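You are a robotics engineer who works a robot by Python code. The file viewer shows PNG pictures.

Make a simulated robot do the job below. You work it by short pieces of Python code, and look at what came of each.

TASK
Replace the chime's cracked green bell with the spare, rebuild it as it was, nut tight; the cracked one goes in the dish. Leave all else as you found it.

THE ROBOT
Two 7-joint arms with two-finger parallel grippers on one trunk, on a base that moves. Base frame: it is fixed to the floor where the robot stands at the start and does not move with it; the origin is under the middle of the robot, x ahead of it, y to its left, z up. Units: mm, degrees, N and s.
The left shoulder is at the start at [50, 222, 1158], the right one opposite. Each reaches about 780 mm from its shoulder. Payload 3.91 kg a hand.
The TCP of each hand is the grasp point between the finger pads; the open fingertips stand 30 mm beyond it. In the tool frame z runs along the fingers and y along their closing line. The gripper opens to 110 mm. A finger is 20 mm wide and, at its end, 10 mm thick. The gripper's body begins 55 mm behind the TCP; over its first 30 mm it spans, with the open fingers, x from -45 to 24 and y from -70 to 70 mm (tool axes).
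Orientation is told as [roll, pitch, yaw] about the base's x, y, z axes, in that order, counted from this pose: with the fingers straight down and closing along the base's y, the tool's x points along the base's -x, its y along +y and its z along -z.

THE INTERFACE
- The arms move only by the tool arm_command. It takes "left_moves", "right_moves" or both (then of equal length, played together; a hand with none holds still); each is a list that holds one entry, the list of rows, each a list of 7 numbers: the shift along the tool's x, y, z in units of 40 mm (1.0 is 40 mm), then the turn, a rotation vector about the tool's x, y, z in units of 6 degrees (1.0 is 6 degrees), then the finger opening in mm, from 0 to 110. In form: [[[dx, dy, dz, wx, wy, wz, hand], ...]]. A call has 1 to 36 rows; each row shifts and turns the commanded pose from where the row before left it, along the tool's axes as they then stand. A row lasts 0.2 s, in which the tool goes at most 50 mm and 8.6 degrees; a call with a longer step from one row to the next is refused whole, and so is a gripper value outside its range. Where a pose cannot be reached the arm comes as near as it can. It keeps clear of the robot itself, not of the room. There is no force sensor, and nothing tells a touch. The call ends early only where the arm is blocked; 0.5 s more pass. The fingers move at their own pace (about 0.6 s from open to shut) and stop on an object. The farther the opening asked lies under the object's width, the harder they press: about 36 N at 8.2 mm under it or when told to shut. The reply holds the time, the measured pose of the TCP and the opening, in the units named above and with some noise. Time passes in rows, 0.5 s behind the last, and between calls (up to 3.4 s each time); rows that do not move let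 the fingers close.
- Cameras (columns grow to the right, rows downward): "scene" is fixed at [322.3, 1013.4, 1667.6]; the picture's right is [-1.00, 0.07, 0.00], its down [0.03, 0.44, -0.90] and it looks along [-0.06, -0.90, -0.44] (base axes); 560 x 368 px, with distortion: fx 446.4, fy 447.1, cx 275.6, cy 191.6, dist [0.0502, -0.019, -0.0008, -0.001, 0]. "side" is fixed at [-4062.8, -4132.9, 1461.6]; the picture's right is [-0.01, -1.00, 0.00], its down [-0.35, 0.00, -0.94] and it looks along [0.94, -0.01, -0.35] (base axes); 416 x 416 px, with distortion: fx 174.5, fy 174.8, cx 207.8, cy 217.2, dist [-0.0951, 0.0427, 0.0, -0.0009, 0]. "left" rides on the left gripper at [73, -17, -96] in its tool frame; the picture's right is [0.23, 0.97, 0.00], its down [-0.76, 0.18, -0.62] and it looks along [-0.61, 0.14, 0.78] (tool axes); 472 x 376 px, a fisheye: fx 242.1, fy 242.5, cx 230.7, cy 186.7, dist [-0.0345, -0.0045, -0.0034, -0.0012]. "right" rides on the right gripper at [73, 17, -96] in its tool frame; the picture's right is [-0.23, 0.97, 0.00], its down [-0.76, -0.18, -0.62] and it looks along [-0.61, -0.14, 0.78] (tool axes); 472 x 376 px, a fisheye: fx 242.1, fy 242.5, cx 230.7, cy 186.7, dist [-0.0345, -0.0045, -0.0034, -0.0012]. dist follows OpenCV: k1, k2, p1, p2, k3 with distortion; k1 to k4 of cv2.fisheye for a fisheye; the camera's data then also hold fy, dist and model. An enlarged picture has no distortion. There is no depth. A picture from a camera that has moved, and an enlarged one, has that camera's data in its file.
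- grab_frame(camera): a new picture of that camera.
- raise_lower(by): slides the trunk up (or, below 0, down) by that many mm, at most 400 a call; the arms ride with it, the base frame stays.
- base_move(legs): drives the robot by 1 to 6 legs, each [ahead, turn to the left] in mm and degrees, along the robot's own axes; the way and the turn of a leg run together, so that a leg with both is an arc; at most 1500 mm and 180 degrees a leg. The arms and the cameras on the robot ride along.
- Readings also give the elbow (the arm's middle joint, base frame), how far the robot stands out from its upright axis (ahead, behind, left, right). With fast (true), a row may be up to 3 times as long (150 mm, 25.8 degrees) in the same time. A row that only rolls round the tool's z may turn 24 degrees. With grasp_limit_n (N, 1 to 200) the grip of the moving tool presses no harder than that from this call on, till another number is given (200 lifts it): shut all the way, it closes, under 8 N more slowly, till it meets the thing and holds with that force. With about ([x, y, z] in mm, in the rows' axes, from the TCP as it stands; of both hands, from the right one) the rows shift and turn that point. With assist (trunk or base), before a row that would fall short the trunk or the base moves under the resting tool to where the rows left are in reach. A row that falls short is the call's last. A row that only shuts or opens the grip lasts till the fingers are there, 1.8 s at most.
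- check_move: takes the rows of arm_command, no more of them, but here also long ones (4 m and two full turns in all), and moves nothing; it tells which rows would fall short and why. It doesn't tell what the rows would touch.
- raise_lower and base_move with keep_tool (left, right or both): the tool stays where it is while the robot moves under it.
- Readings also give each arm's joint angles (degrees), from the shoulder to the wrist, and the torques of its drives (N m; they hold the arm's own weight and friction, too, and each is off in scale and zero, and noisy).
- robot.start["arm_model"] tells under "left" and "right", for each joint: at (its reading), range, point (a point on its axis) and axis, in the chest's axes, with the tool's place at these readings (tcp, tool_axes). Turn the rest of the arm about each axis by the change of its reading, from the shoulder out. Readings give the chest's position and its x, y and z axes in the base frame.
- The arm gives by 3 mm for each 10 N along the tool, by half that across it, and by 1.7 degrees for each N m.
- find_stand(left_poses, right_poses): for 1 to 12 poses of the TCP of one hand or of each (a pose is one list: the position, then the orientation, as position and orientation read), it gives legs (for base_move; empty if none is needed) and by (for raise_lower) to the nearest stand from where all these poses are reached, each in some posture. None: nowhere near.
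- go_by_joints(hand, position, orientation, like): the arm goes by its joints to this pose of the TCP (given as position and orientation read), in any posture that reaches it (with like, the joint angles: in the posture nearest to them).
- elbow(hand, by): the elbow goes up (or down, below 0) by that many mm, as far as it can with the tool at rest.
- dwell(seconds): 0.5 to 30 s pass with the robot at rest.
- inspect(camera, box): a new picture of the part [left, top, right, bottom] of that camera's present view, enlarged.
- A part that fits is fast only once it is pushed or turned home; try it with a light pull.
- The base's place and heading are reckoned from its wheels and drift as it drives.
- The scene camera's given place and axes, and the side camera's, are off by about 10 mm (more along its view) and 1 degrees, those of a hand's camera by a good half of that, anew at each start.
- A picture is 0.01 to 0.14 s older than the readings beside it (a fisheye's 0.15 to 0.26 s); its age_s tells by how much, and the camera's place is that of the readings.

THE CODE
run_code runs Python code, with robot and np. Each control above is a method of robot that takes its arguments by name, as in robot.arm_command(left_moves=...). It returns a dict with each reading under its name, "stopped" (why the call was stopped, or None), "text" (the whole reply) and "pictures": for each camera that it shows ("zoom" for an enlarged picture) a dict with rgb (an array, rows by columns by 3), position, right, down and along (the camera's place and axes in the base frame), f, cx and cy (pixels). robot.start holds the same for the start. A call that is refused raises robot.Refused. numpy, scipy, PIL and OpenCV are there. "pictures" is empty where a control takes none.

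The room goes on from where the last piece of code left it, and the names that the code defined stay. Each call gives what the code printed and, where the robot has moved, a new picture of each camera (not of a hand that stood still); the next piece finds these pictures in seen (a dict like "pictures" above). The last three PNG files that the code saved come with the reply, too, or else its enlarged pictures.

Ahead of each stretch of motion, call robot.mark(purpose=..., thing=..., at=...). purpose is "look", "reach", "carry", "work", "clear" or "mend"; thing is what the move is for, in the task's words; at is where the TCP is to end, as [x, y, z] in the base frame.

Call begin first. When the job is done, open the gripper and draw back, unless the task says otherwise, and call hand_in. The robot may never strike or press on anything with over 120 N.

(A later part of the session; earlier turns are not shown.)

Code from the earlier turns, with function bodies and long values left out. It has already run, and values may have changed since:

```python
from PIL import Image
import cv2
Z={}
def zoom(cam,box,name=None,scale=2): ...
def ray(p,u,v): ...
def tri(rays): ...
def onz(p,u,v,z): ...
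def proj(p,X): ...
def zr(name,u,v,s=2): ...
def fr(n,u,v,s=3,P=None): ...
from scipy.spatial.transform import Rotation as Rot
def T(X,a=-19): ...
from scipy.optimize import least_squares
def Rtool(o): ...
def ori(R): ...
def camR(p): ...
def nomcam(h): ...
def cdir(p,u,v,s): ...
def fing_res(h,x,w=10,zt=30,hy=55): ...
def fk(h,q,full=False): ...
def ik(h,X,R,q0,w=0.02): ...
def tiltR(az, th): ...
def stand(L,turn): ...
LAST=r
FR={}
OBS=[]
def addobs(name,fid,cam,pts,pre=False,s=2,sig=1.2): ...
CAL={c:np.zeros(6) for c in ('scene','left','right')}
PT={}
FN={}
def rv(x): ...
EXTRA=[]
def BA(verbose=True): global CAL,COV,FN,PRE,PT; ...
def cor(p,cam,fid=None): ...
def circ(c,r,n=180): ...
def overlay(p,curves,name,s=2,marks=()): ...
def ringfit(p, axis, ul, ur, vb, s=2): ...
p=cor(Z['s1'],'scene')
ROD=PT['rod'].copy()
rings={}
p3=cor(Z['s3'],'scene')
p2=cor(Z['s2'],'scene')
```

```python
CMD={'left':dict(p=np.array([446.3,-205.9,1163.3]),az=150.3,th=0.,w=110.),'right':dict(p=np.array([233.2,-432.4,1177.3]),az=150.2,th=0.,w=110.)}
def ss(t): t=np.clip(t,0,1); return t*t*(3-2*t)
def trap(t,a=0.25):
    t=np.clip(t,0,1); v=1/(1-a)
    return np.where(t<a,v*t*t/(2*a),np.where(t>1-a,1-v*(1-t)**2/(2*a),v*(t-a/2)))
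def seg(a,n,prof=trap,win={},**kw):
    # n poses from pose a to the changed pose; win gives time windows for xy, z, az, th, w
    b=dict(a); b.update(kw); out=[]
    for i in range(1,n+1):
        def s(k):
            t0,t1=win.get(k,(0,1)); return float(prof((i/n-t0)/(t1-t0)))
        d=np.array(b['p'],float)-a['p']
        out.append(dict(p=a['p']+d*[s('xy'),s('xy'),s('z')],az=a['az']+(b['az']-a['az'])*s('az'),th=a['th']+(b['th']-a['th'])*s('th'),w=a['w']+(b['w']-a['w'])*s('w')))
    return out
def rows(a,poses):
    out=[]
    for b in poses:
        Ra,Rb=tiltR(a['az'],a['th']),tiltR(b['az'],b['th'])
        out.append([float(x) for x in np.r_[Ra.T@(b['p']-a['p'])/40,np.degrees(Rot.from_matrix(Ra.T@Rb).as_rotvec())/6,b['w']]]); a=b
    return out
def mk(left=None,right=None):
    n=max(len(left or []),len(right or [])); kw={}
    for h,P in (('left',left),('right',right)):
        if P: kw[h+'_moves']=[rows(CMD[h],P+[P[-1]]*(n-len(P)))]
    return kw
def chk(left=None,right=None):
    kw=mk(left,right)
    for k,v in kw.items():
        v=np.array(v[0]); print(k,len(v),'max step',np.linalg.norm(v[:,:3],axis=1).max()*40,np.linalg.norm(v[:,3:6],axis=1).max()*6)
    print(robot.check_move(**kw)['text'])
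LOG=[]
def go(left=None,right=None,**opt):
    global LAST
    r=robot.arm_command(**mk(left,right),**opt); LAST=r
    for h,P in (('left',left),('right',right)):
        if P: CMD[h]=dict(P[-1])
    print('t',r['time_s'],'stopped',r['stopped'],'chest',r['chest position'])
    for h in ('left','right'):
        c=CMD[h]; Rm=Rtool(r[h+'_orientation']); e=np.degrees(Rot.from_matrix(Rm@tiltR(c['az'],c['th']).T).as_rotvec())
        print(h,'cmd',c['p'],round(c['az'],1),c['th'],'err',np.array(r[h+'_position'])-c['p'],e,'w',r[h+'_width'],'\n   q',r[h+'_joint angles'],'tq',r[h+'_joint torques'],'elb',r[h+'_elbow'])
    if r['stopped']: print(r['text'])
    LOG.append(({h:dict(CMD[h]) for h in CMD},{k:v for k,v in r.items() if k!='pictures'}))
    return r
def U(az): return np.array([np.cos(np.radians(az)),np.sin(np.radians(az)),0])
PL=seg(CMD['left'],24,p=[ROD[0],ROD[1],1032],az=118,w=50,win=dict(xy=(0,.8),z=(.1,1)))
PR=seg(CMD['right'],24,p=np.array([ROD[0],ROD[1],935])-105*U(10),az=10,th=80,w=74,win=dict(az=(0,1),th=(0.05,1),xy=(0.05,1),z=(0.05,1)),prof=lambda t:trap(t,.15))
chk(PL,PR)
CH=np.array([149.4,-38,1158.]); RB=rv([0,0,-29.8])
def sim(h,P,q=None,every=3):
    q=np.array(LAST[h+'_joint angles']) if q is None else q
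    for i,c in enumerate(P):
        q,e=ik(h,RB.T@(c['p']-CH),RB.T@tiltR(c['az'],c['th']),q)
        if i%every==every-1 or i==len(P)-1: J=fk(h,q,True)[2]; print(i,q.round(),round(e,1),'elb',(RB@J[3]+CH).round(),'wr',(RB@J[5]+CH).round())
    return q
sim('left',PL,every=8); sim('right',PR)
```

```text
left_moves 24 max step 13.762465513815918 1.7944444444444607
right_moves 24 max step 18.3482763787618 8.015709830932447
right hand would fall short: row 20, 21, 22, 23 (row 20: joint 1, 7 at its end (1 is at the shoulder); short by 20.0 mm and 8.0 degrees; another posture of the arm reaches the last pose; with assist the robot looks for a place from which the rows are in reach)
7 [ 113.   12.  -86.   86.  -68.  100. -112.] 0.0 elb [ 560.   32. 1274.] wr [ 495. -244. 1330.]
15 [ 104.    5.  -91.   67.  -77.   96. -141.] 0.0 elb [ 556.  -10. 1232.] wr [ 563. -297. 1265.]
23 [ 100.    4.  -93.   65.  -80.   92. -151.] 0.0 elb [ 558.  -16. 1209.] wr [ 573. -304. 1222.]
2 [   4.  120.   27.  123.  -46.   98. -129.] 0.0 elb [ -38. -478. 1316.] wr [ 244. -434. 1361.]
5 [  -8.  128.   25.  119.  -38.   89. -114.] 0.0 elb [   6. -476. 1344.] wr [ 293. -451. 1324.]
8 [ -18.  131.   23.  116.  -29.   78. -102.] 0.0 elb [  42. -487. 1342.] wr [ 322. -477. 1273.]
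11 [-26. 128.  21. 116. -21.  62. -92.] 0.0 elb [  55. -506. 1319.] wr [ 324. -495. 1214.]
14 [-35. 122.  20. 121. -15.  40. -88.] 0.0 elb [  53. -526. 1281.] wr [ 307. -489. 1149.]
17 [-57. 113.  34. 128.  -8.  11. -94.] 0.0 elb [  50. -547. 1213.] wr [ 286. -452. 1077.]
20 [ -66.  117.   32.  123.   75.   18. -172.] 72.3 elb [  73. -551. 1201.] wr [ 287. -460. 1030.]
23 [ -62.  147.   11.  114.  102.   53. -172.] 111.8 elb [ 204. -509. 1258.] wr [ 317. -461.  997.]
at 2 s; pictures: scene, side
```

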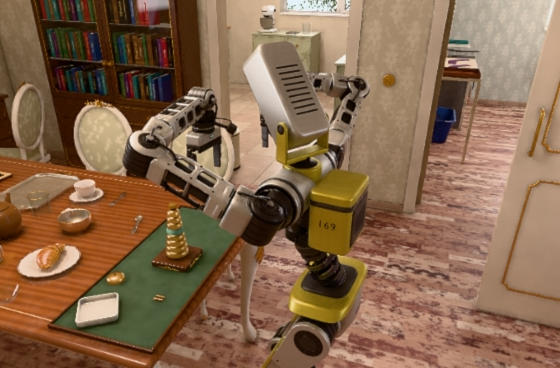

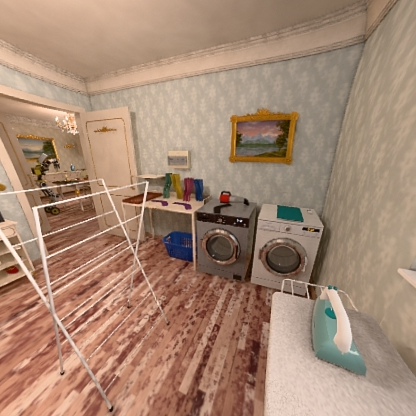

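```python
def ikw(h,p,az,th,q0,w=0.02): return ik(h,RB.T@(np.array(p)-CH),RB.T@tiltR(az,th),np.array(q0,float),w)
for az,th in [(10,80),(-10,80),(-10,65),(0,60),(45,80),(55,85)]:
    for q0 in ([10,40,0,115,-80,30,-40],[10,70,-20,115,-40,30,-70],[10,50,-50,115,-30,-30,-90]):
        out=[]
        q=q0
        for p in (np.array([ROD[0],ROD[1],935])-105*U(az),np.array([ROD[0],ROD[1],912])-15*U(az),np.array([ROD[0],ROD[1],1005])-15*U(az)):
            q,e=ikw('right',p,az,th,q); out.append(str(q.round().astype(int).tolist())+(' e%.0f'%e if e>.5 else ''))
        print(az,th,*out,(RB@fk('right',q,True)[2][3]+CH).round())
```

```text
10 80 [-10, 14, -11, 127, -134, 40, -31] [3, 4, -17, 110, -139, 37, -34] [10, 0, -15, 120, -148, 54, -22] [ 147. -285.  868.]
10 80 [24, 55, -60, 128, -24, -24, -107] [35, 39, -67, 110, -20, -24, -111] [51, 44, -70, 120, -1, -34, -116] [ 143. -513. 1019.]
10 80 [24, 56, -61, 128, -25, -25, -105] [36, 40, -67, 110, -21, -24, -109] [51, 44, -71, 120, -2, -34, -115] [ 144. -514. 1021.]
-10 80 [-27, -23, -14, 131, -162, 36, -45] [-9, -23, -10, 112, -164, 31, -40] e5 [-2, -23, -9, 122, -164, 47, -36] e36 [ 149. -157.  885.]
-10 80 [7, 32, -53, 131, -36, -51, -121] [18, 23, -53, 112, -31, -44, -121] [29, 23, -52, 123, -16, -59, -130] [ 157. -418.  919.]
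-10 80 [14, 36, -60, 131, -37, -55, -115] [24, 27, -59, 112, -32, -47, -114] [34, 27, -57, 123, -16, -61, -124] [ 163. -440.  938.]
-10 65 [-22, -23, -8, 135, -164, 56, -40] e40 [-4, -23, -4, 114, -164, 51, -38] e48 [111, 23, -127, 123, -164, 63, 116] e3 [ 263. -476. 1246.]
-10 65 [22, 34, -59, 135, -13, -71, -126] [31, 26, -59, 115, -8, -61, -127] [41, 24, -54, 123, 4, -76, -132] [ 195. -442.  954.]
-10 65 [26, 36, -63, 135, -12, -71, -122] [33, 27, -62, 115, -7, -62, -124] [43, 26, -57, 123, 5, -76, -129] [ 197. -452.  965.]
0 60 [-1, 12, -20, 135, -164, 69, -1] e10 [27, 25, -45, 114, -164, 58, 26] e14 [36, 22, -43, 122, -161, 74, 29] [ 188. -430.  940.]
0 60 [35, 47, -64, 135, 7, -61, -126] [42, 34, -66, 115, 10, -55, -130] [53, 33, -61, 122, 23, -67, -132] [ 191. -490. 1009.]
0 60 [35, 47, -64, 135, 7, -61, -126] [42, 34, -66, 115, 10, -55, -130] [53, 33, -61, 122, 23, -67, -132] [ 192. -490. 1010.]
45 80 [18, 32, -17, 95, -73, 62, -70] [24, 21, -25, 88, -82, 55, -69] [31, 24, -25, 98, -86, 56, -51] [ 162. -433.  932.]
45 80 [27, 46, -38, 95, -53, 47, -79] [34, 33, -47, 88, -61, 40, -76] [44, 39, -49, 98, -66, 38, -57] [ 149. -496.  994.]
45 80 [39, 53, -56, 95, -36, 40, -90] [44, 39, -63, 88, -42, 32, -87] [57, 45, -69, 98, -45, 28, -70] [ 151. -523. 1044.]
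55 85 [26, 26, -15, 78, -67, 77, -80] [28, 16, -22, 75, -74, 69, -81] [33, 19, -22, 87, -76, 68, -64] [ 186. -420.  932.]
55 85 [34, 38, -37, 78, -47, 65, -88] [36, 27, -43, 75, -53, 57, -88] [43, 33, -44, 87, -54, 53, -72] [ 170. -478.  980.]
55 85 [43, 45, -55, 78, -32, 59, -96] [44, 33, -59, 75, -36, 50, -96] [53, 39, -61, 87, -37, 45, -82] [ 169. -506. 1020.]
at 2 s; pictures: none, as the robot has not moved
```

```python
AZR,THR=42.,80.
WAIT=np.array([ROD[0],ROD[1],935])-105*U(AZR)
qT,e=ikw('right',WAIT,AZR,THR,[30,50,-42,100,-48,42,-80]); q0=np.array(LAST['right_joint angles']); print(qT)
for s in np.linspace(0,1,9):
    X,R,J=fk('right',q0+(qT-q0)*s,True); print(round(s,2),(RB@X+CH).round(),(RB@R)[:,2],(RB@R)[:,0],(RB@J[3]+CH).round())
for win in (dict(),dict(th=(0,.8),xy=(0,.8)),dict(xy=(0,.6),th=(0,.7),z=(.3,1))):
    PR=seg(CMD['right'],24,p=WAIT,az=AZR,th=THR,w=74,win=win,prof=lambda t:trap(t,.15))
    chk(None,PR); sim('right',PR,every=4)
```

```text
[ 28.28  50.03 -42.86  98.47 -49.1   39.42 -80.16]
0.0 [ 234. -432. 1178.] [ 0.  0. -1.] [-0.87  0.5  -0.  ] [ -44. -482. 1305.]
0.12 [ 256. -448. 1156.] [ 0.16  0.21 -0.96] [-0.74  0.68  0.02] [ -53. -499. 1264.]
0.25 [ 282. -462. 1132.] [ 0.32  0.37 -0.87] [-0.59  0.8   0.13] [ -56. -513. 1220.]
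0.38 [ 311. -472. 1105.] [ 0.45  0.5  -0.74] [-0.43  0.85  0.3 ] [ -51. -522. 1175.]
0.5 [ 344. -475. 1073.] [ 0.56  0.58 -0.6 ] [-0.3   0.81  0.51] [ -39. -527. 1131.]
0.62 [ 380. -469. 1039.] [ 0.64  0.62 -0.46] [-0.18  0.69  0.7 ] [ -21. -527. 1089.]
0.75 [ 418. -451. 1003.] [ 0.69  0.64 -0.33] [-0.07  0.52  0.85] [   4. -522. 1050.]
0.88 [ 457. -420.  968.] [ 0.72  0.65 -0.24] [0.03 0.32 0.95] [  34. -513. 1016.]
1.0 [ 495. -375.  935.] [ 0.73  0.66 -0.17] [0.13 0.12 0.98] [  67. -500.  987.]
right_moves 24 max step 17.69807520069589 6.595399906856472
right hand would fall short: row 22, 23 (row 22: joint 1, 2 at its end (1 is at the shoulder); short by 6.0 mm and 2.0 degrees; another posture of the arm reaches the last pose; with assist the robot looks for a place from which the rows are in reach)
3 [  -6.  126.   28.  119.  -43.   93. -129.] 0.0 elb [  -4. -478. 1337.] wr [ 283. -445. 1339.]
7 [ -24.  134.   27.  110.  -31.   85. -118.] 0.0 elb [  68. -488. 1345.] wr [ 349. -484. 1277.]
11 [ -40.  135.   27.  102.  -18.   75. -111.] 0.0 elb [ 111. -509. 1313.] wr [ 377. -525. 1202.]
15 [ -55.  131.   31.   99.   -3.   60. -110.] 0.0 elb [ 125. -533. 1261.] wr [ 374. -544. 1116.]
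19 [ -66.  135.   26.   99.   37.   47. -138.] 0.0 elb [ 160. -535. 1230.] wr [ 360. -526. 1022.]
23 [ -66.  147.   13.  103.   75.   55. -165.] 19.6 elb [ 210. -511. 1243.] wr [ 347. -499.  989.]
right_moves 24 max step 20.249818007071966 7.22105528200447
right hand would fall short: row 18, 22 (row 18: joint 1, 2 at its end (1 is at the shoulder); short by 12.0 mm and 4.0 degrees; another posture of the arm reaches the last pose; with assist the robot looks for a place from which the rows are in reach)
3 [ -11.  129.   29.  116.  -40.   93. -131.] 0.0 elb [  18. -477. 1348.] wr [ 305. -451. 1337.]
7 [ -32.  138.   29.  101.  -24.   88. -121.] 0.0 elb [ 107. -489. 1343.] wr [ 385. -499. 1265.]
11 [ -51.  140.   32.   90.   -6.   81. -116.] 0.0 elb [ 157. -512. 1292.] wr [ 418. -543. 1174.]
15 [ -66.  141.   31.   85.   20.   70. -125.] 0.0 elb [ 188. -522. 1239.] wr [ 419. -555. 1069.]
19 [ -66.  147.   16.   95.   58.   60. -151.] 12.8 elb [ 211. -511. 1243.] wr [ 376. -523. 1007.]
23 [ -66.  147.   13.  103.   75.   55. -165.] 19.6 elb [ 210. -511. 1243.] wr [ 347. -499.  989.]
right_moves 24 max step 27.67841677516829 7.713252734521488
right hand would fall short: row 22, 23 (row 22: joint 1, 2 at its end (1 is at the shoulder); short by 17.0 mm and 4.0 degrees; another posture of the arm reaches the last pose; with assist the robot looks for a place from which the rows are in reach)
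3 [ -15.  135.   32.  108.  -34.   97. -133.] 0.0 elb [  45. -466. 1366.] wr [ 333. -452. 1361.]
7 [ -36.  147.   36.   84.  -13.  101. -120.] 0.0 elb [ 149. -469. 1355.] wr [ 434. -503. 1325.]
11 [ -59.  147.   45.   72.    2.   92. -109.] 0.0 elb [ 206. -500. 1277.] wr [ 484. -545. 1212.]
15 [ -66.  146.   31.   79.   30.   77. -125.] 0.0 elb [ 210. -511. 1245.] wr [ 446. -555. 1085.]
19 [ -66.  146.   19.   94.   56.   60. -148.] 0.0 elb [ 207. -513. 1242.] wr [ 384. -525. 1015.]
23 [ -66.  147.   13.  103.   75.   55. -165.] 19.6 elb [ 210. -511. 1243.] wr [ 347. -499.  989.]
at 2 s; pictures: scene, side
```

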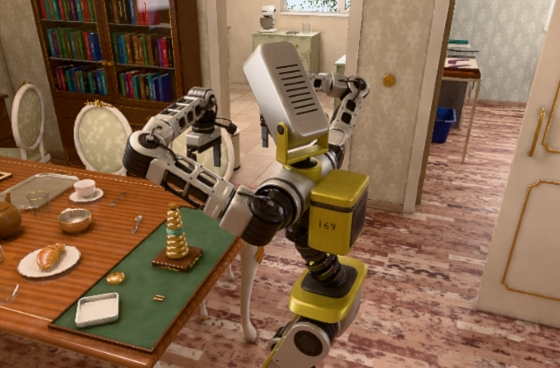

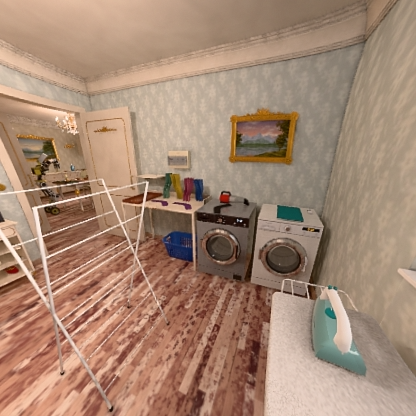

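```python
robot.mark(purpose='reach',thing='bells above the cracked green bell',at=WAIT.round(1).tolist())
r=robot.go_by_joints(hand='right',position=WAIT.tolist(),orientation=ori(tiltR(AZR,THR)).tolist(),like=qT.tolist()); LAST=r
print(r['text'])
CMD['right']=dict(p=WAIT.copy(),az=AZR,th=THR,w=110.)
if not r['stopped']:
    robot.mark(purpose='reach',thing='nut',at=[ROD[0],ROD[1],1032])
    PL=seg(CMD['left'],11,p=[ROD[0],ROD[1],1032],az=118,w=50,win=dict(xy=(0,.85),z=(.1,1)))
    go(PL)
```

```text
time_s: 5.0
left_position: [446.4, -206.4, 1162.9]
left_orientation: [0.0, 0.0, -29.7]
left_width: 110.1
left_joint angles: [117.7, 15.7, -83.2, 98.3, -61.2, 99.3, -93.3]
left_joint torques: [12.69, 1.54, 4.68, -2.84, 0.13, 0.03, 0.11]
left_elbow: [553.9, 55.7, 1295.7]
right_position: [494.3, -374.7, 935.2]
right_orientation: [0.6, 79.9, -137.3]
right_width: 110.1
right_joint angles: [27.3, 48.9, -41.0, 98.2, -51.3, 40.6, -78.9]
right_joint torques: [8.39, 4.04, 5.35, 3.55, 0.54, -0.14, -0.08]
right_elbow: [67.2, -497.3, 986.0]
trunk travel left (down, up): [-400.0, 82.0]
robot x, y, heading: [152.3, -38.4, -30.2]
stands out: [540.0, 293.0, 338.0, 512.0]
chest position: [147.6, -38.8, 1159.1]
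chest axes: [[0.8677, -0.497, 0.0], [0.497, 0.8677, 0.0], [0.0, 0.0, 1.0]]
t 7.9 stopped None chest [147.6, -38.8, 1159.1]
left cmd [ 572.59 -304.41 1032.  ] 118.0 0.0 err [-0.09 -1.59  0.2 ] [ 0.09  0.05 -0.1 ] w 49.7 
   q [99.0, 3.6, -91.7, 64.7, -81.4, 92.9, -151.1] tq [16.05, 0.5, 4.87, -1.0, 0.09, 0.01, 0.08] elb [558.7, -17.7, 1206.2]
right cmd [ 494.56 -374.67  935.  ] 42.0 80.0 err [-0.16 -0.03  0.2 ] [-0.17  0.11  0.1 ] w 110.1 
   q [27.3, 48.8, -40.9, 98.1, -51.3, 40.6, -78.9] tq [8.52, 4.39, 5.63, 3.77, 0.49, -0.14, -0.14] elb [66.7, -495.1, 981.0]
at 8 s; pictures: scene, right, left, side
```

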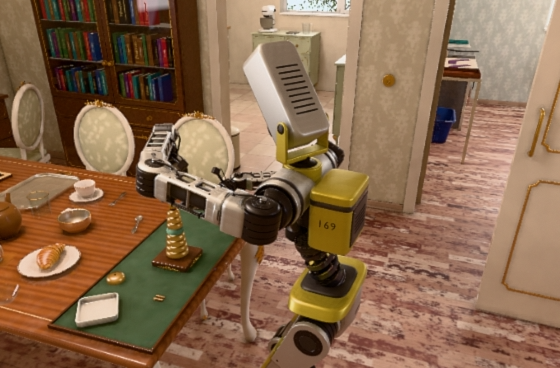

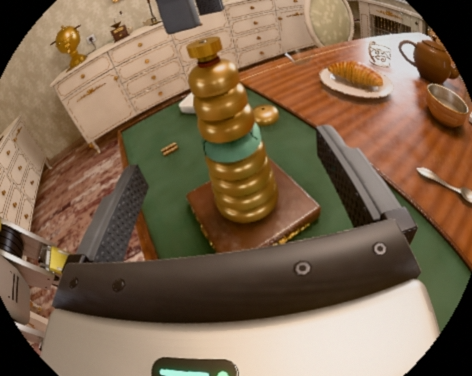

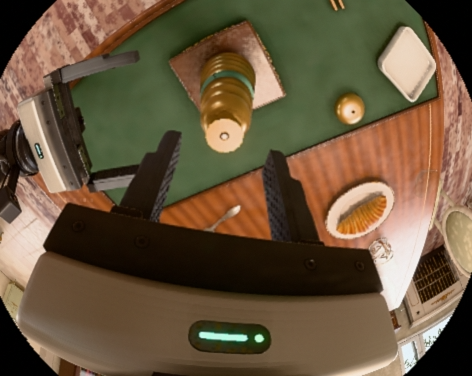

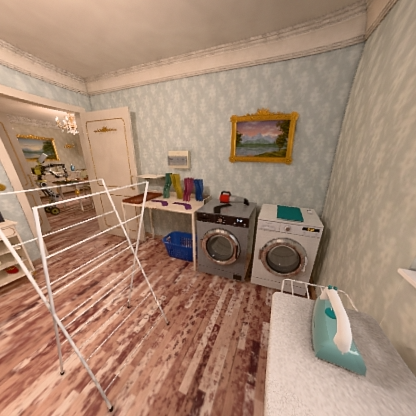

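```python
def toolpose(p,h):
    c,Rc=nomcam(h); Rt=camR(p)@Rc.T; return np.array(p['position'])-Rt@c,Rt
def pinfo():
    for h in ('left','right'):
        p=robot.grab_frame(camera=h)['pictures'][h]; t,R=toolpose(p,h); c=CMD[h]
        print(h,'cam-tool minus cmd',t-c['p'],np.degrees(Rot.from_matrix(R@tiltR(c['az'],c['th']).T).as_rotvec()))
pinfo()
zoom('left',[160,10,300,170],'l6')
zoom('right',[150,0,280,130],'r6')
zoom('right',[150,95,330,265],'r7')
```

```text
left cam-tool minus cmd [ 0.31 -1.29  2.21] [0.08 0.01 0.04]
right cam-tool minus cmd [ 1.9   0.73 -0.29] [-0.04 -0.02  0.12]
l6 2.17 times; it has an f, cx and cy of its own (472, 472, 3) 526.0 238.0 508.0
r6 2.33 times; it has an f, cx and cy of its own (472, 472, 3) 563.6 290.2 606.6
r7 2.34 times; it has an f, cx and cy of its own (472, 472, 3) 565.5 208.5 255.2
at 8 s; pictures: l6.png, r6.png, r7.png
```

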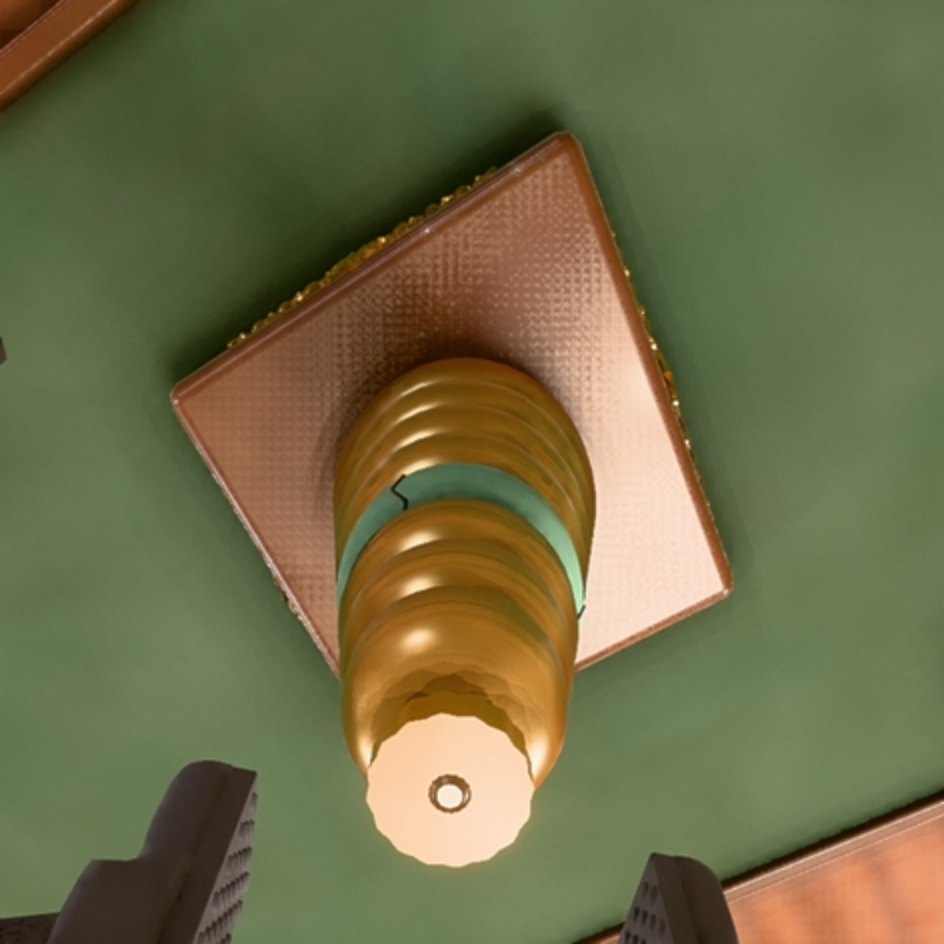

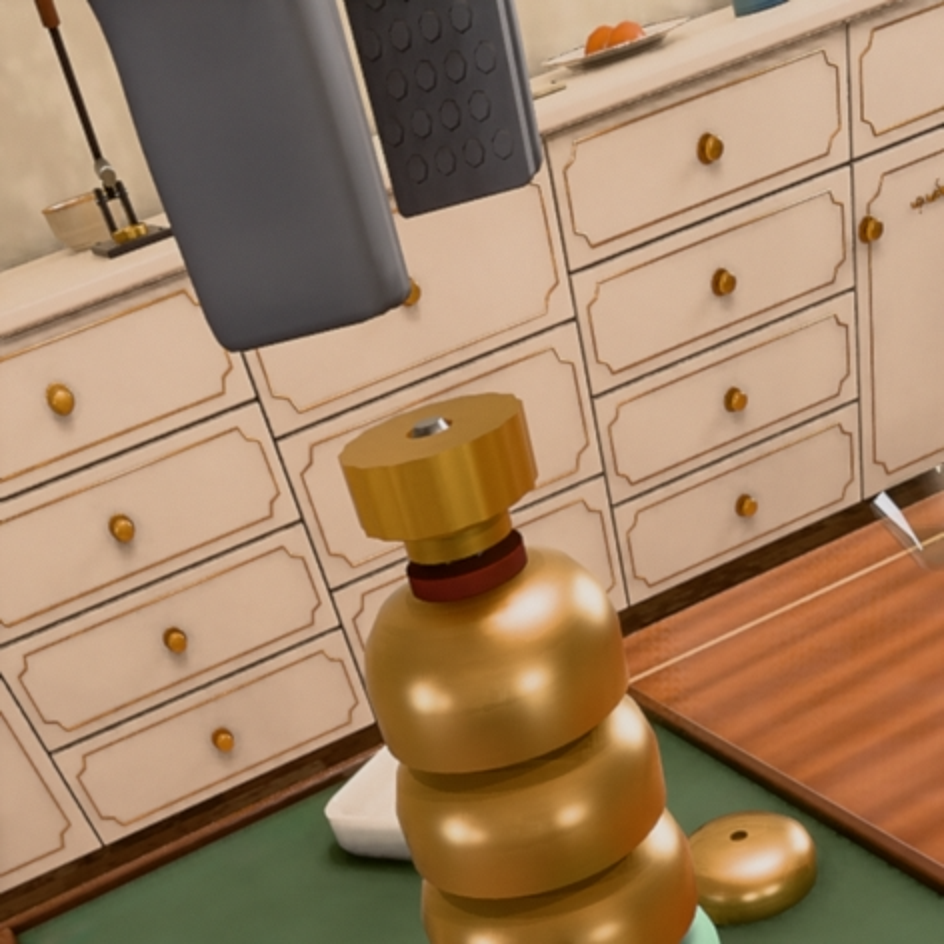

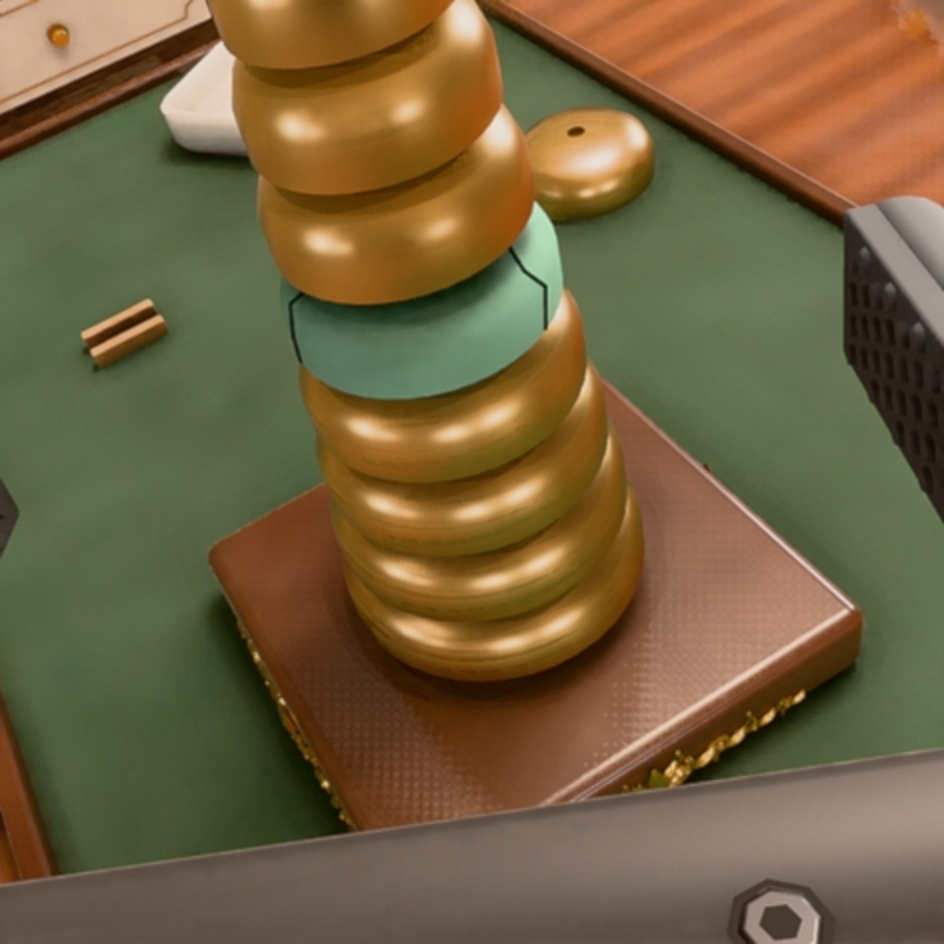

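```python
zoom('left',[320,0,445,130],'l7')
zoom('scene',[155,190,195,230],'s7')
zoom('left',[195,105,255,165],'l8')
```

```text
l7 1.03 times; it has an f, cx and cy of its own (472, 472, 3) 249.4 -63.0 534.6
s7 9.27 times; it has an f, cx and cy of its own (369, 560, 3) 4138.7 1209.1 14.4
l8 7.27 times; it has an f, cx and cy of its own (472, 472, 3) 1760.8 280.0 627.3
at 8 s; pictures: l7.png, s7.png, l8.png
```

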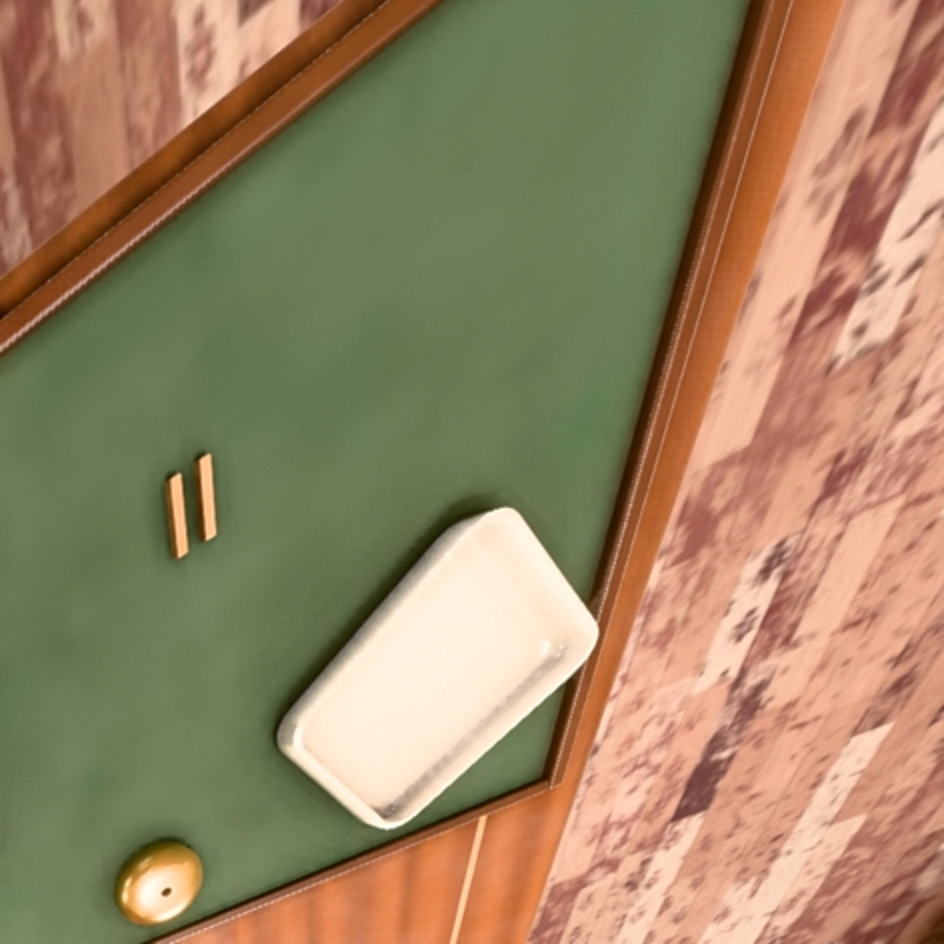

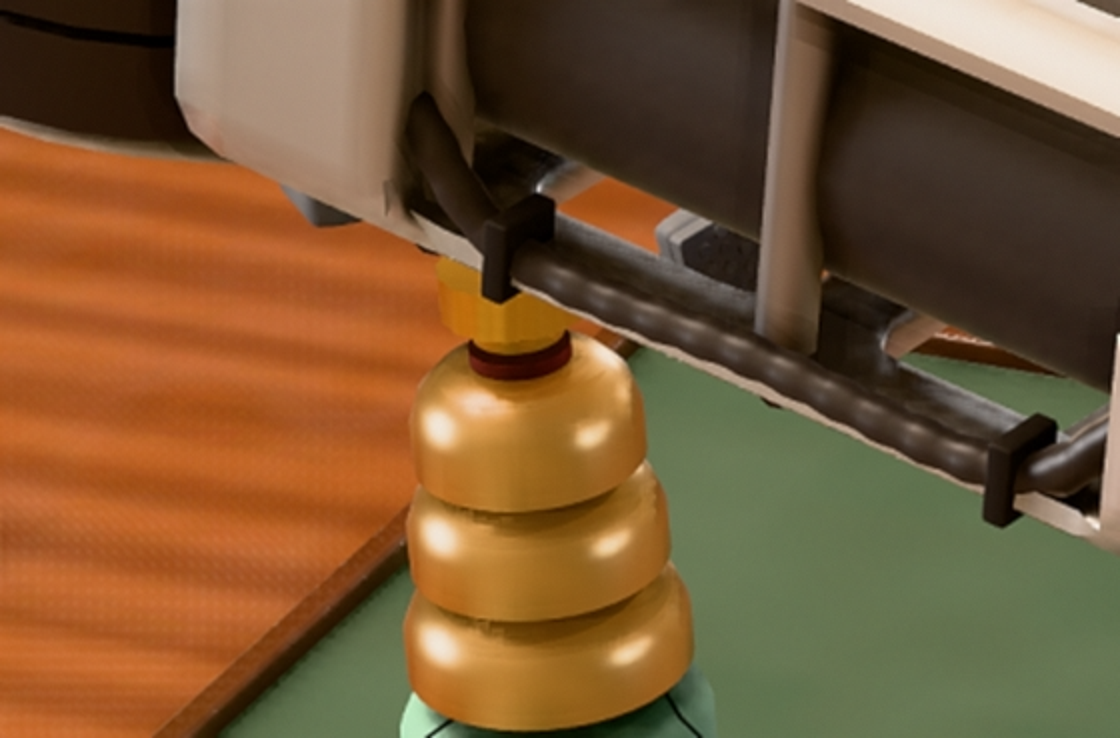

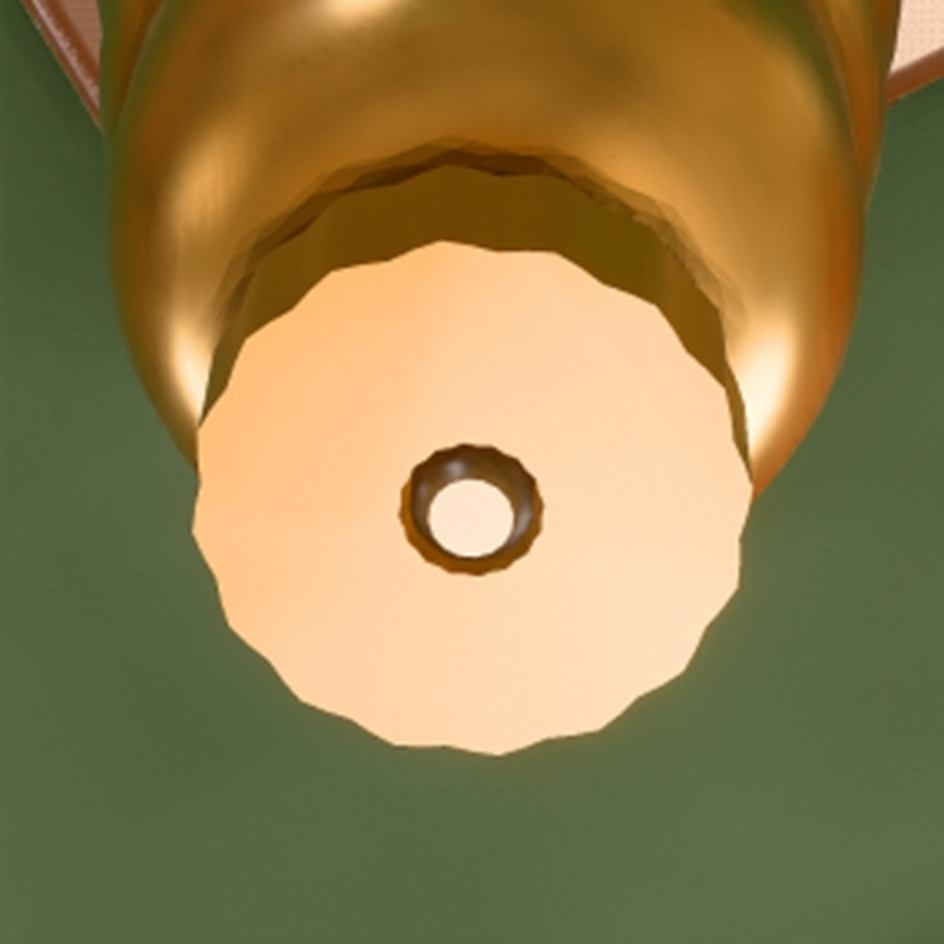

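```python
def setframe(fid,h,name,wc=1.0):
    # best tool pose: mean of the picture's pose, the reading and the command
    t,R=toolpose(Z[name],h); c=CMD[h]; tm=np.array(LAST[h+'_position']); Rm=Rtool(LAST[h+'_orientation']); Rc_=tiltR(c['az'],c['th'])
    tt=(t*0.6+tm+wc*(c['p']+OFF[h]))/(1.6+wc); RR=Rot.from_matrix([R,Rm,Rc_]).mean().as_matrix()
    cc,Rc=nomcam(h); FR[fid]=(h,tt+RR@cc,RR@Rc,False); TP[fid]=(tt,RR); TC[fid]=dict(c)
TP={};TC={};OFF={'left':np.array([0,-.7,0.2]),'right':np.zeros(3)}
setframe('L2','left','l6'); setframe('R2','right','r6')
addobs('l8','L2','left',dict(rod=(472,505)),sig=3)
addobs('l6','L2','left',dict(k1=(393,489),k2=(406,502)),sig=1.5)
addobs('l6','L2','left',dict(cnr=(183,402),cnl=(566,146),cfl=(722,588)),sig=4)
addobs('l7','L2','left',dict(spare=(167,892),b1f=(182,555),b1n=(176,478),b2f=(210,537),b2n=(205,458)),sig=1.5)
addobs('r6','R2','right',dict(rod=(430,429),spare=(739,835)),sig=1.5)
addobs('r6','R2','right',dict(fa=(399,218),fb=(535,184),fc=(411,302)),sig=3)
addobs('r7','R2','right',dict(cfr=(850,611),b1f=(160,316),b1n=(93,351),b2f=(149,300),b2n=(83,333)),sig=2.5)
TA={'fa':('L2',(9.5,24.9,30)),'fb':('L2',(-9.5,24.9,30)),'fc':('L2',(-9.5,-24.9,30))}
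def tool_of(fid,fn):
    cam,t,R,_=FR[fid]; cc,Rc=nomcam(cam); t=t+fn[fid][:3]; Rt=rv(fn[fid][3:])@R@Rc.T; return t-Rt@cc,Rt
for k,(f,X) in TA.items(): PT[k]=TP[f][0]+TP[f][1]@X
def BA(verbose=True,show=None):
    global CAL,PT,FN,PRE
    fids=list(FR); pids=sorted({o[1] for o in OBS})
    X0=[PT[k] if k in PT else tri([(FR[f][1],FR[f][2]@d) for f,kk,d,_ in OBS if kk==k])[0] for k in pids]
    x0=np.r_[CAL['scene'],CAL['left'],CAL['right'],np.zeros(3),[9.5,30,55],np.zeros(6*len(fids)),np.ravel(X0)]
    def unpack(x):
        cal=dict(scene=x[:6],left=x[6:12],right=x[12:18]); pre=x[18:21]; g=x[21:24]
        fn={f:x[24+6*i:30+6*i] for i,f in enumerate(fids)}; n=24+6*len(fids)
        return cal,pre,g,fn,{k:x[n+3*i:n+3*i+3] for i,k in enumerate(pids)}
    D=np.array([o[2] for o in OBS]); SG=np.array([o[3] for o in OBS])
    def res(x,det=False):
        cal,pre,g,fn,P=unpack(x); C={}
        for f in fids:
            cam,t,R,pm=FR[f]; t=t+R@cal[cam][:3]+fn[f][:3]; R=rv(fn[f][3:])@R@rv(cal[cam][3:])
            if pm: Rz=rv([0,0,pre[2]]); t=Rz@t+[pre[0],pre[1],0]; R=Rz@R
            C[f]=(t,R)
        V=np.array([C[o[0]][1].T@(P[o[1]]-C[o[0]][0]) for o in OBS]); L=np.linalg.norm(V,axis=1); E=np.cross(V/L[:,None],D)
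        if det:
            for o,e,l in zip(OBS,E,L):
                if np.linalg.norm(e)>2*o[3]: print(o[0],o[1],round(np.linalg.norm(e)*l,2),end='; ')
        out=list((E/SG[:,None]).ravel())
        for h in ('left','right'): out+=list(fing_res(h,cal[h],*g)/0.25)+list(cal[h][:3]/4)+list(cal[h][3:]/0.6)
        out+=list(cal['scene'][:3]/[10,10,15])+list(cal['scene'][3:]/1)+list(pre/[4,4,0.5])+list((g-[10,30,55])/[0.5,0.5,0.3])
        for f in fids: out+=list(fn[f][:3]/(.01 if f=='S' else .7 if f in TP else 1.2))+list(fn[f][3:]/(0.1 if f!='S' else .001))
        for e in EXTRA: out+=list(e(P))
        for k,(f,X) in TA.items(): t,R=tool_of(f,fn); out+=list((t+R@X-P[k])/0.3)
        return np.array(out)
    s=least_squares(res,x0); cal,PRE,g,FN,P=unpack(s.x); CAL=cal; PT.update(P)
    sd=unpack(np.sqrt(np.diag(np.linalg.inv(s.jac.T@s.jac))))
    if verbose:
        res(s.x,True); print('\ncost',s.cost,'pre',PRE,'g',g)
        for c in cal: print(c,cal[c],'+-',sd[0][c])
        for k in show or pids: print(k,P[k],'+-',sd[4][k])
        for f in TP: print(f,'tool-cmd',tool_of(f,FN)[0]-TC[f]['p'],FN[f][3:])
BA()
t,R=tool_of('L2',FN); print('rod - left tcp',PT['rod']-t)
```

```text
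R2 fc 1.11; 
cost 28.39999262196665 pre [-0.31  0.5  -0.89] g [ 9.56 29.76 55.39]
scene [-9.28  3.21  0.76  0.17  0.15 -0.36] +- [7.05 8.01 6.47 0.3  0.28 0.17]
left [ 5.46  1.21 -7.13  0.01 -0.44  0.17] +- [0.36 0.38 0.71 0.1  0.13 0.08]
right [ 2.11 -2.84  2.35 -0.05  0.39  0.1 ] +- [0.26 0.4  0.68 0.1  0.09 0.08]
b1f [ 611.37 -105.93  775.11] +- [0.92 0.94 1.24]
b1n [584.25 -95.33 775.07] +- [0.88 0.95 1.25]
b2f [616.21 -93.77 775.18] +- [0.94 0.97 1.24]
b2n [589.14 -83.46 775.26] +- [0.89 0.98 1.26]
cfl [ 649.74 -269.    788.87] +- [1.1  0.96 1.26]
cfr [ 605.18 -381.45  788.93] +- [0.99 0.75 1.26]
cnl [ 537.16 -223.87  788.89] +- [0.84 0.78 1.24]
cnr [ 492.68 -336.54  788.88] +- [0.87 0.78 1.27]
fa [ 590.06 -285.46 1002.27] +- [0.62 0.61 0.59]
fb [ 599.11 -302.41 1002.16] +- [0.62 0.61 0.59]
fc [ 554.52 -325.25 1001.82] +- [0.61 0.6  0.58]
k1 [ 544.34 -293.79  891.3 ] +- [0.73 0.62 1.04]
k2 [ 547.55 -292.63  896.17] +- [0.73 0.61 1.03]
rod [ 570.5  -302.96  983.74] +- [0.59 0.56 0.6 ]
spare [ 754.65 -201.35  788.03] +- [1.31 0.87 1.27]
L2 tool-cmd [-0.14 -1.13  0.16] [ 0.09  0.01 -0.  ]
R2 tool-cmd [ 0.33 -0.03  0.73] [-0.05  0.01  0.09]
rod - left tcp [ -1.95   2.58 -48.42]
at 8 s; pictures: none, as the robot has not moved
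```

```python
CMD['left']['p']=CMD['left']['p']+[-0.1,-1.1,0.2]; OFF['left']=np.zeros(3)
ROD=PT['rod'].copy()
NUT=np.array([ROD[0],ROD[1],1002.5])
robot.mark(purpose='reach',thing='nut',at=NUT.round(1).tolist())
go(seg(CMD['left'],5,p=NUT,w=38,win=dict(xy=(0,.6))))
pinfo()
zoom('left',[170,100,290,220],'l9')
zoom('right',[170,15,250,95],'r9')
```

```text
t 9.3 stopped None chest [147.6, -38.7, 1159.1]
left cmd [ 570.5  -302.96 1002.5 ] 118.0 0.0 err [-0.2   1.86 -0.3 ] [ 0.   0.  -0.2] w 38.7 
   q [96.2, 4.9, -93.1, 67.7, -83.3, 90.0, -149.6] tq [16.45, 0.11, 4.59, -1.12, 0.03, -0.11, 0.07] elb [562.8, -11.8, 1189.6]
right cmd [ 494.56 -374.67  935.  ] 42.0 80.0 err [-0.16 -0.03  0.3 ] [-0.17  0.11  0.2 ] w 110.1 
   q [27.3, 48.8, -40.9, 98.1, -51.3, 40.6, -78.9] tq [8.53, 4.81, 5.39, 3.67, 0.5, -0.14, -0.14] elb [66.7, -495.1, 981.0]
left cam-tool minus cmd [0.5  1.29 0.15] [ 0.07 -0.02 -0.02]
right cam-tool minus cmd [ 1.91  0.72 -0.29] [-0.04 -0.03  0.12]
l9 3.65 times; it has an f, cx and cy of its own (472, 472, 3) 884.1 238.8 343.3
r9 3.82 times; it has an f, cx and cy of its own (472, 472, 3) 924.2 339.1 842.1
at 9 s; pictures: scene, left, side, l9.png, r9.png
```

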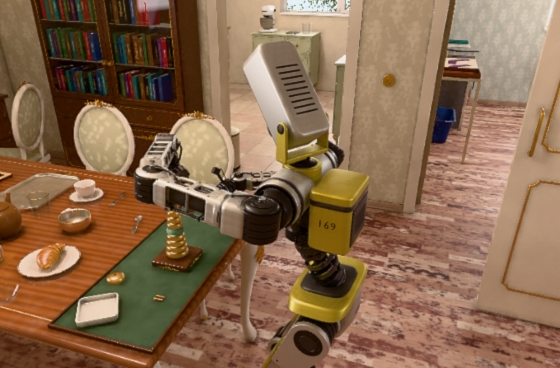

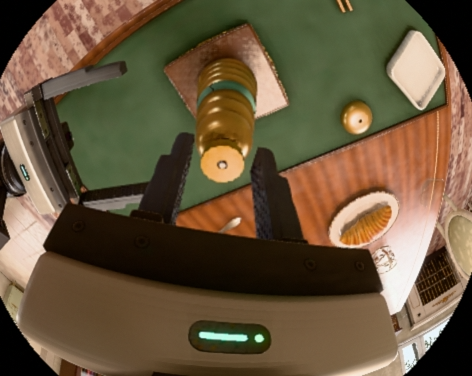

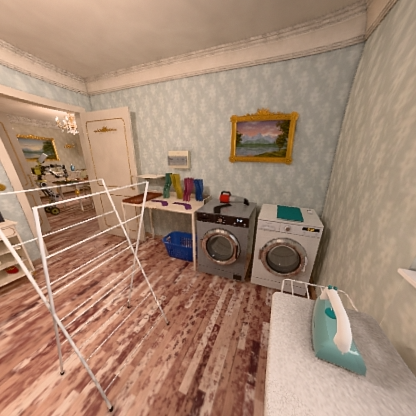

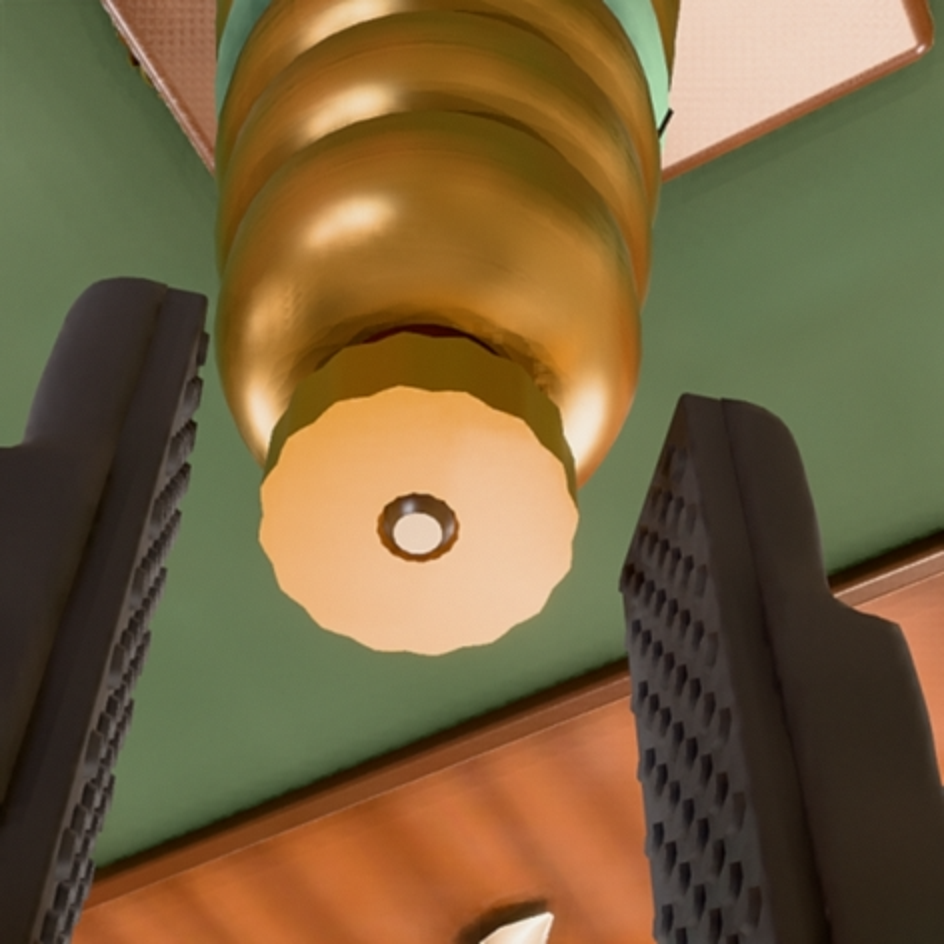

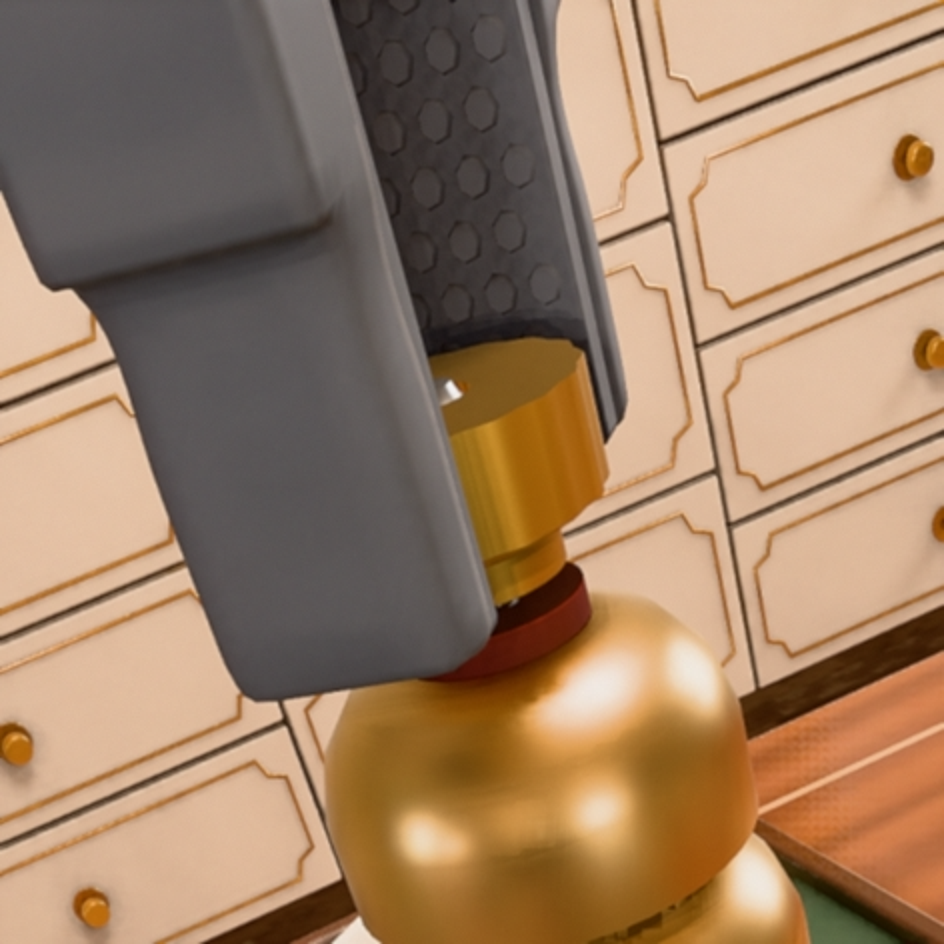

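```python
setframe('L3','left','l9')
addobs('l9','L3','left',dict(rod=(418,525)),sig=2)
addobs('r9','R2','right',dict(fd=(496,621)),sig=4)
TA['fd']=('L3',(-9.5,-19.3,29.6)); PT['fd']=TP['L3'][0]+TP['L3'][1]@TA['fd'][1]
# extra finger corners seen by the left camera at this opening
def toolcam(p,h):
    cc,Rc=nomcam(h); q=dict(p); R=Rc@rv(CAL[h][3:]); q.update(position=cc+Rc@CAL[h][:3],right=R[:,0],down=R[:,1],along=R[:,2]); return q
BA(show=['rod','spare'])
t,R=tool_of('L3',FN); print('rod in tool',R.T@(PT['rod']-t),'world',PT['rod']-t)
q=toolcam(Z['l9'],'left')
def px(u,v,s=2): return (u+.5)/s-.5,(v+.5)/s-.5
for u,v in [(207,295),(684,394),(620,588)]: print(onz(q,*px(u,v),30))
for z in (18,19,20): print(z,onz(q,*px(418,525),z),np.linalg.norm(onz(q,*px(258,533),z)-onz(q,*px(579,514),z)))
```

```text
R2 fb 1.17; R2 fc 1.06; 
cost 29.207566191923476 pre [-0.32  0.49 -0.89] g [ 9.56 29.68 55.39]
scene [-9.27  3.25  0.18  0.17  0.15 -0.36] +- [7.05 8.01 6.36 0.3  0.28 0.17]
left [ 5.48  1.26 -7.19  0.01 -0.45  0.18] +- [0.36 0.38 0.7  0.1  0.13 0.08]
right [ 2.13 -2.82  2.31 -0.06  0.38  0.11] +- [0.26 0.4  0.67 0.1  0.09 0.08]
rod [ 570.67 -303.06  983.67] +- [0.47 0.47 0.51]
spare [ 754.95 -201.43  787.86] +- [1.21 0.77 1.17]
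L2 tool-cmd [-0.   -1.19  0.1 ] [ 0.09  0.01 -0.  ]
R2 tool-cmd [ 0.53 -0.17  0.72] [-0.06  0.    0.09]
L3 tool-cmd [-0.32  1.21 -0.01] [ 0.01  0.01 -0.01]
rod in tool [-1.39 -0.18 18.82] world [  0.49  -1.31 -18.82]
[  9.43 -20.28  30.  ]
[ 9.32 20.23 30.  ]
[-11.25  20.36  30.  ]
18 [-0.81 -0.28 18.  ] 26.157247582562885
19 [-1.46 -0.18 19.  ] 26.37447936612693
20 [-2.11 -0.08 20.  ] 26.591711149690962
at 9 s; pictures: none, as the robot has not moved
```

```python
ROD=PT['rod'].copy()
NUT=CMD['left']['p']+[0.4,-1.0,0]
robot.mark(purpose='work',thing='nut',at=NUT.round(1).tolist())
P=seg(CMD['left'],2,p=NUT,w=30)
P+=[dict(P[-1],w=0.)]*2
P+=seg(P[-1],4,az=148)
base0=zoom('scene',[145,232,210,282])
go(P,grasp_limit_n=36)
pinfo()
zoom('scene',[145,232,210,282],'s8')
zoom('left',[170,100,290,220],'l10')
zoom('right',[170,15,250,95],'r10')
```

```text
None 7.41 times; it has an f, cx and cy of its own (369, 560, 3) 3306.9 1003.2 -297.4
t 11.4 stopped None chest [147.3, -38.3, 1159.4]
left cmd [ 570.9  -303.96 1002.5 ] 148.0 0.0 err [-0.3   1.26 -1.1 ] [ 0.11  0.17 -0.2 ] w 24.4 
   q [97.4, 4.4, -95.3, 66.8, -81.1, 88.8, -120.3] tq [17.6, 0.49, 5.02, -1.66, -0.24, -0.75, 0.21] elb [560.3, -17.3, 1195.8]
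right cmd [ 494.56 -374.67  935.  ] 42.0 80.0 err [-0.36  0.27  0.4 ] [-0.14  0.    0.01] w 110.1 
   q [27.3, 48.8, -40.9, 98.1, -51.3, 40.6, -78.9] tq [8.24, 4.31, 5.43, 3.64, 0.49, -0.18, -0.11] elb [66.7, -495.1, 981.0]
left cam-tool minus cmd [-1.23  1.64  0.26] [ 0.14  0.23 -0.15]
right cam-tool minus cmd [ 1.72  0.98 -0.11] [-0.07 -0.04  0.12]
s8 7.41 times; it has an f, cx and cy of its own (369, 560, 3) 3306.9 1003.2 -297.4
l10 3.65 times; it has an f, cx and cy of its own (472, 472, 3) 884.1 238.8 343.3
r10 3.82 times; it has an f, cx and cy of its own (472, 472, 3) 924.2 339.1 842.1
at 11 s; pictures: scene, left, side, s8.png, l10.png, r10.png
```

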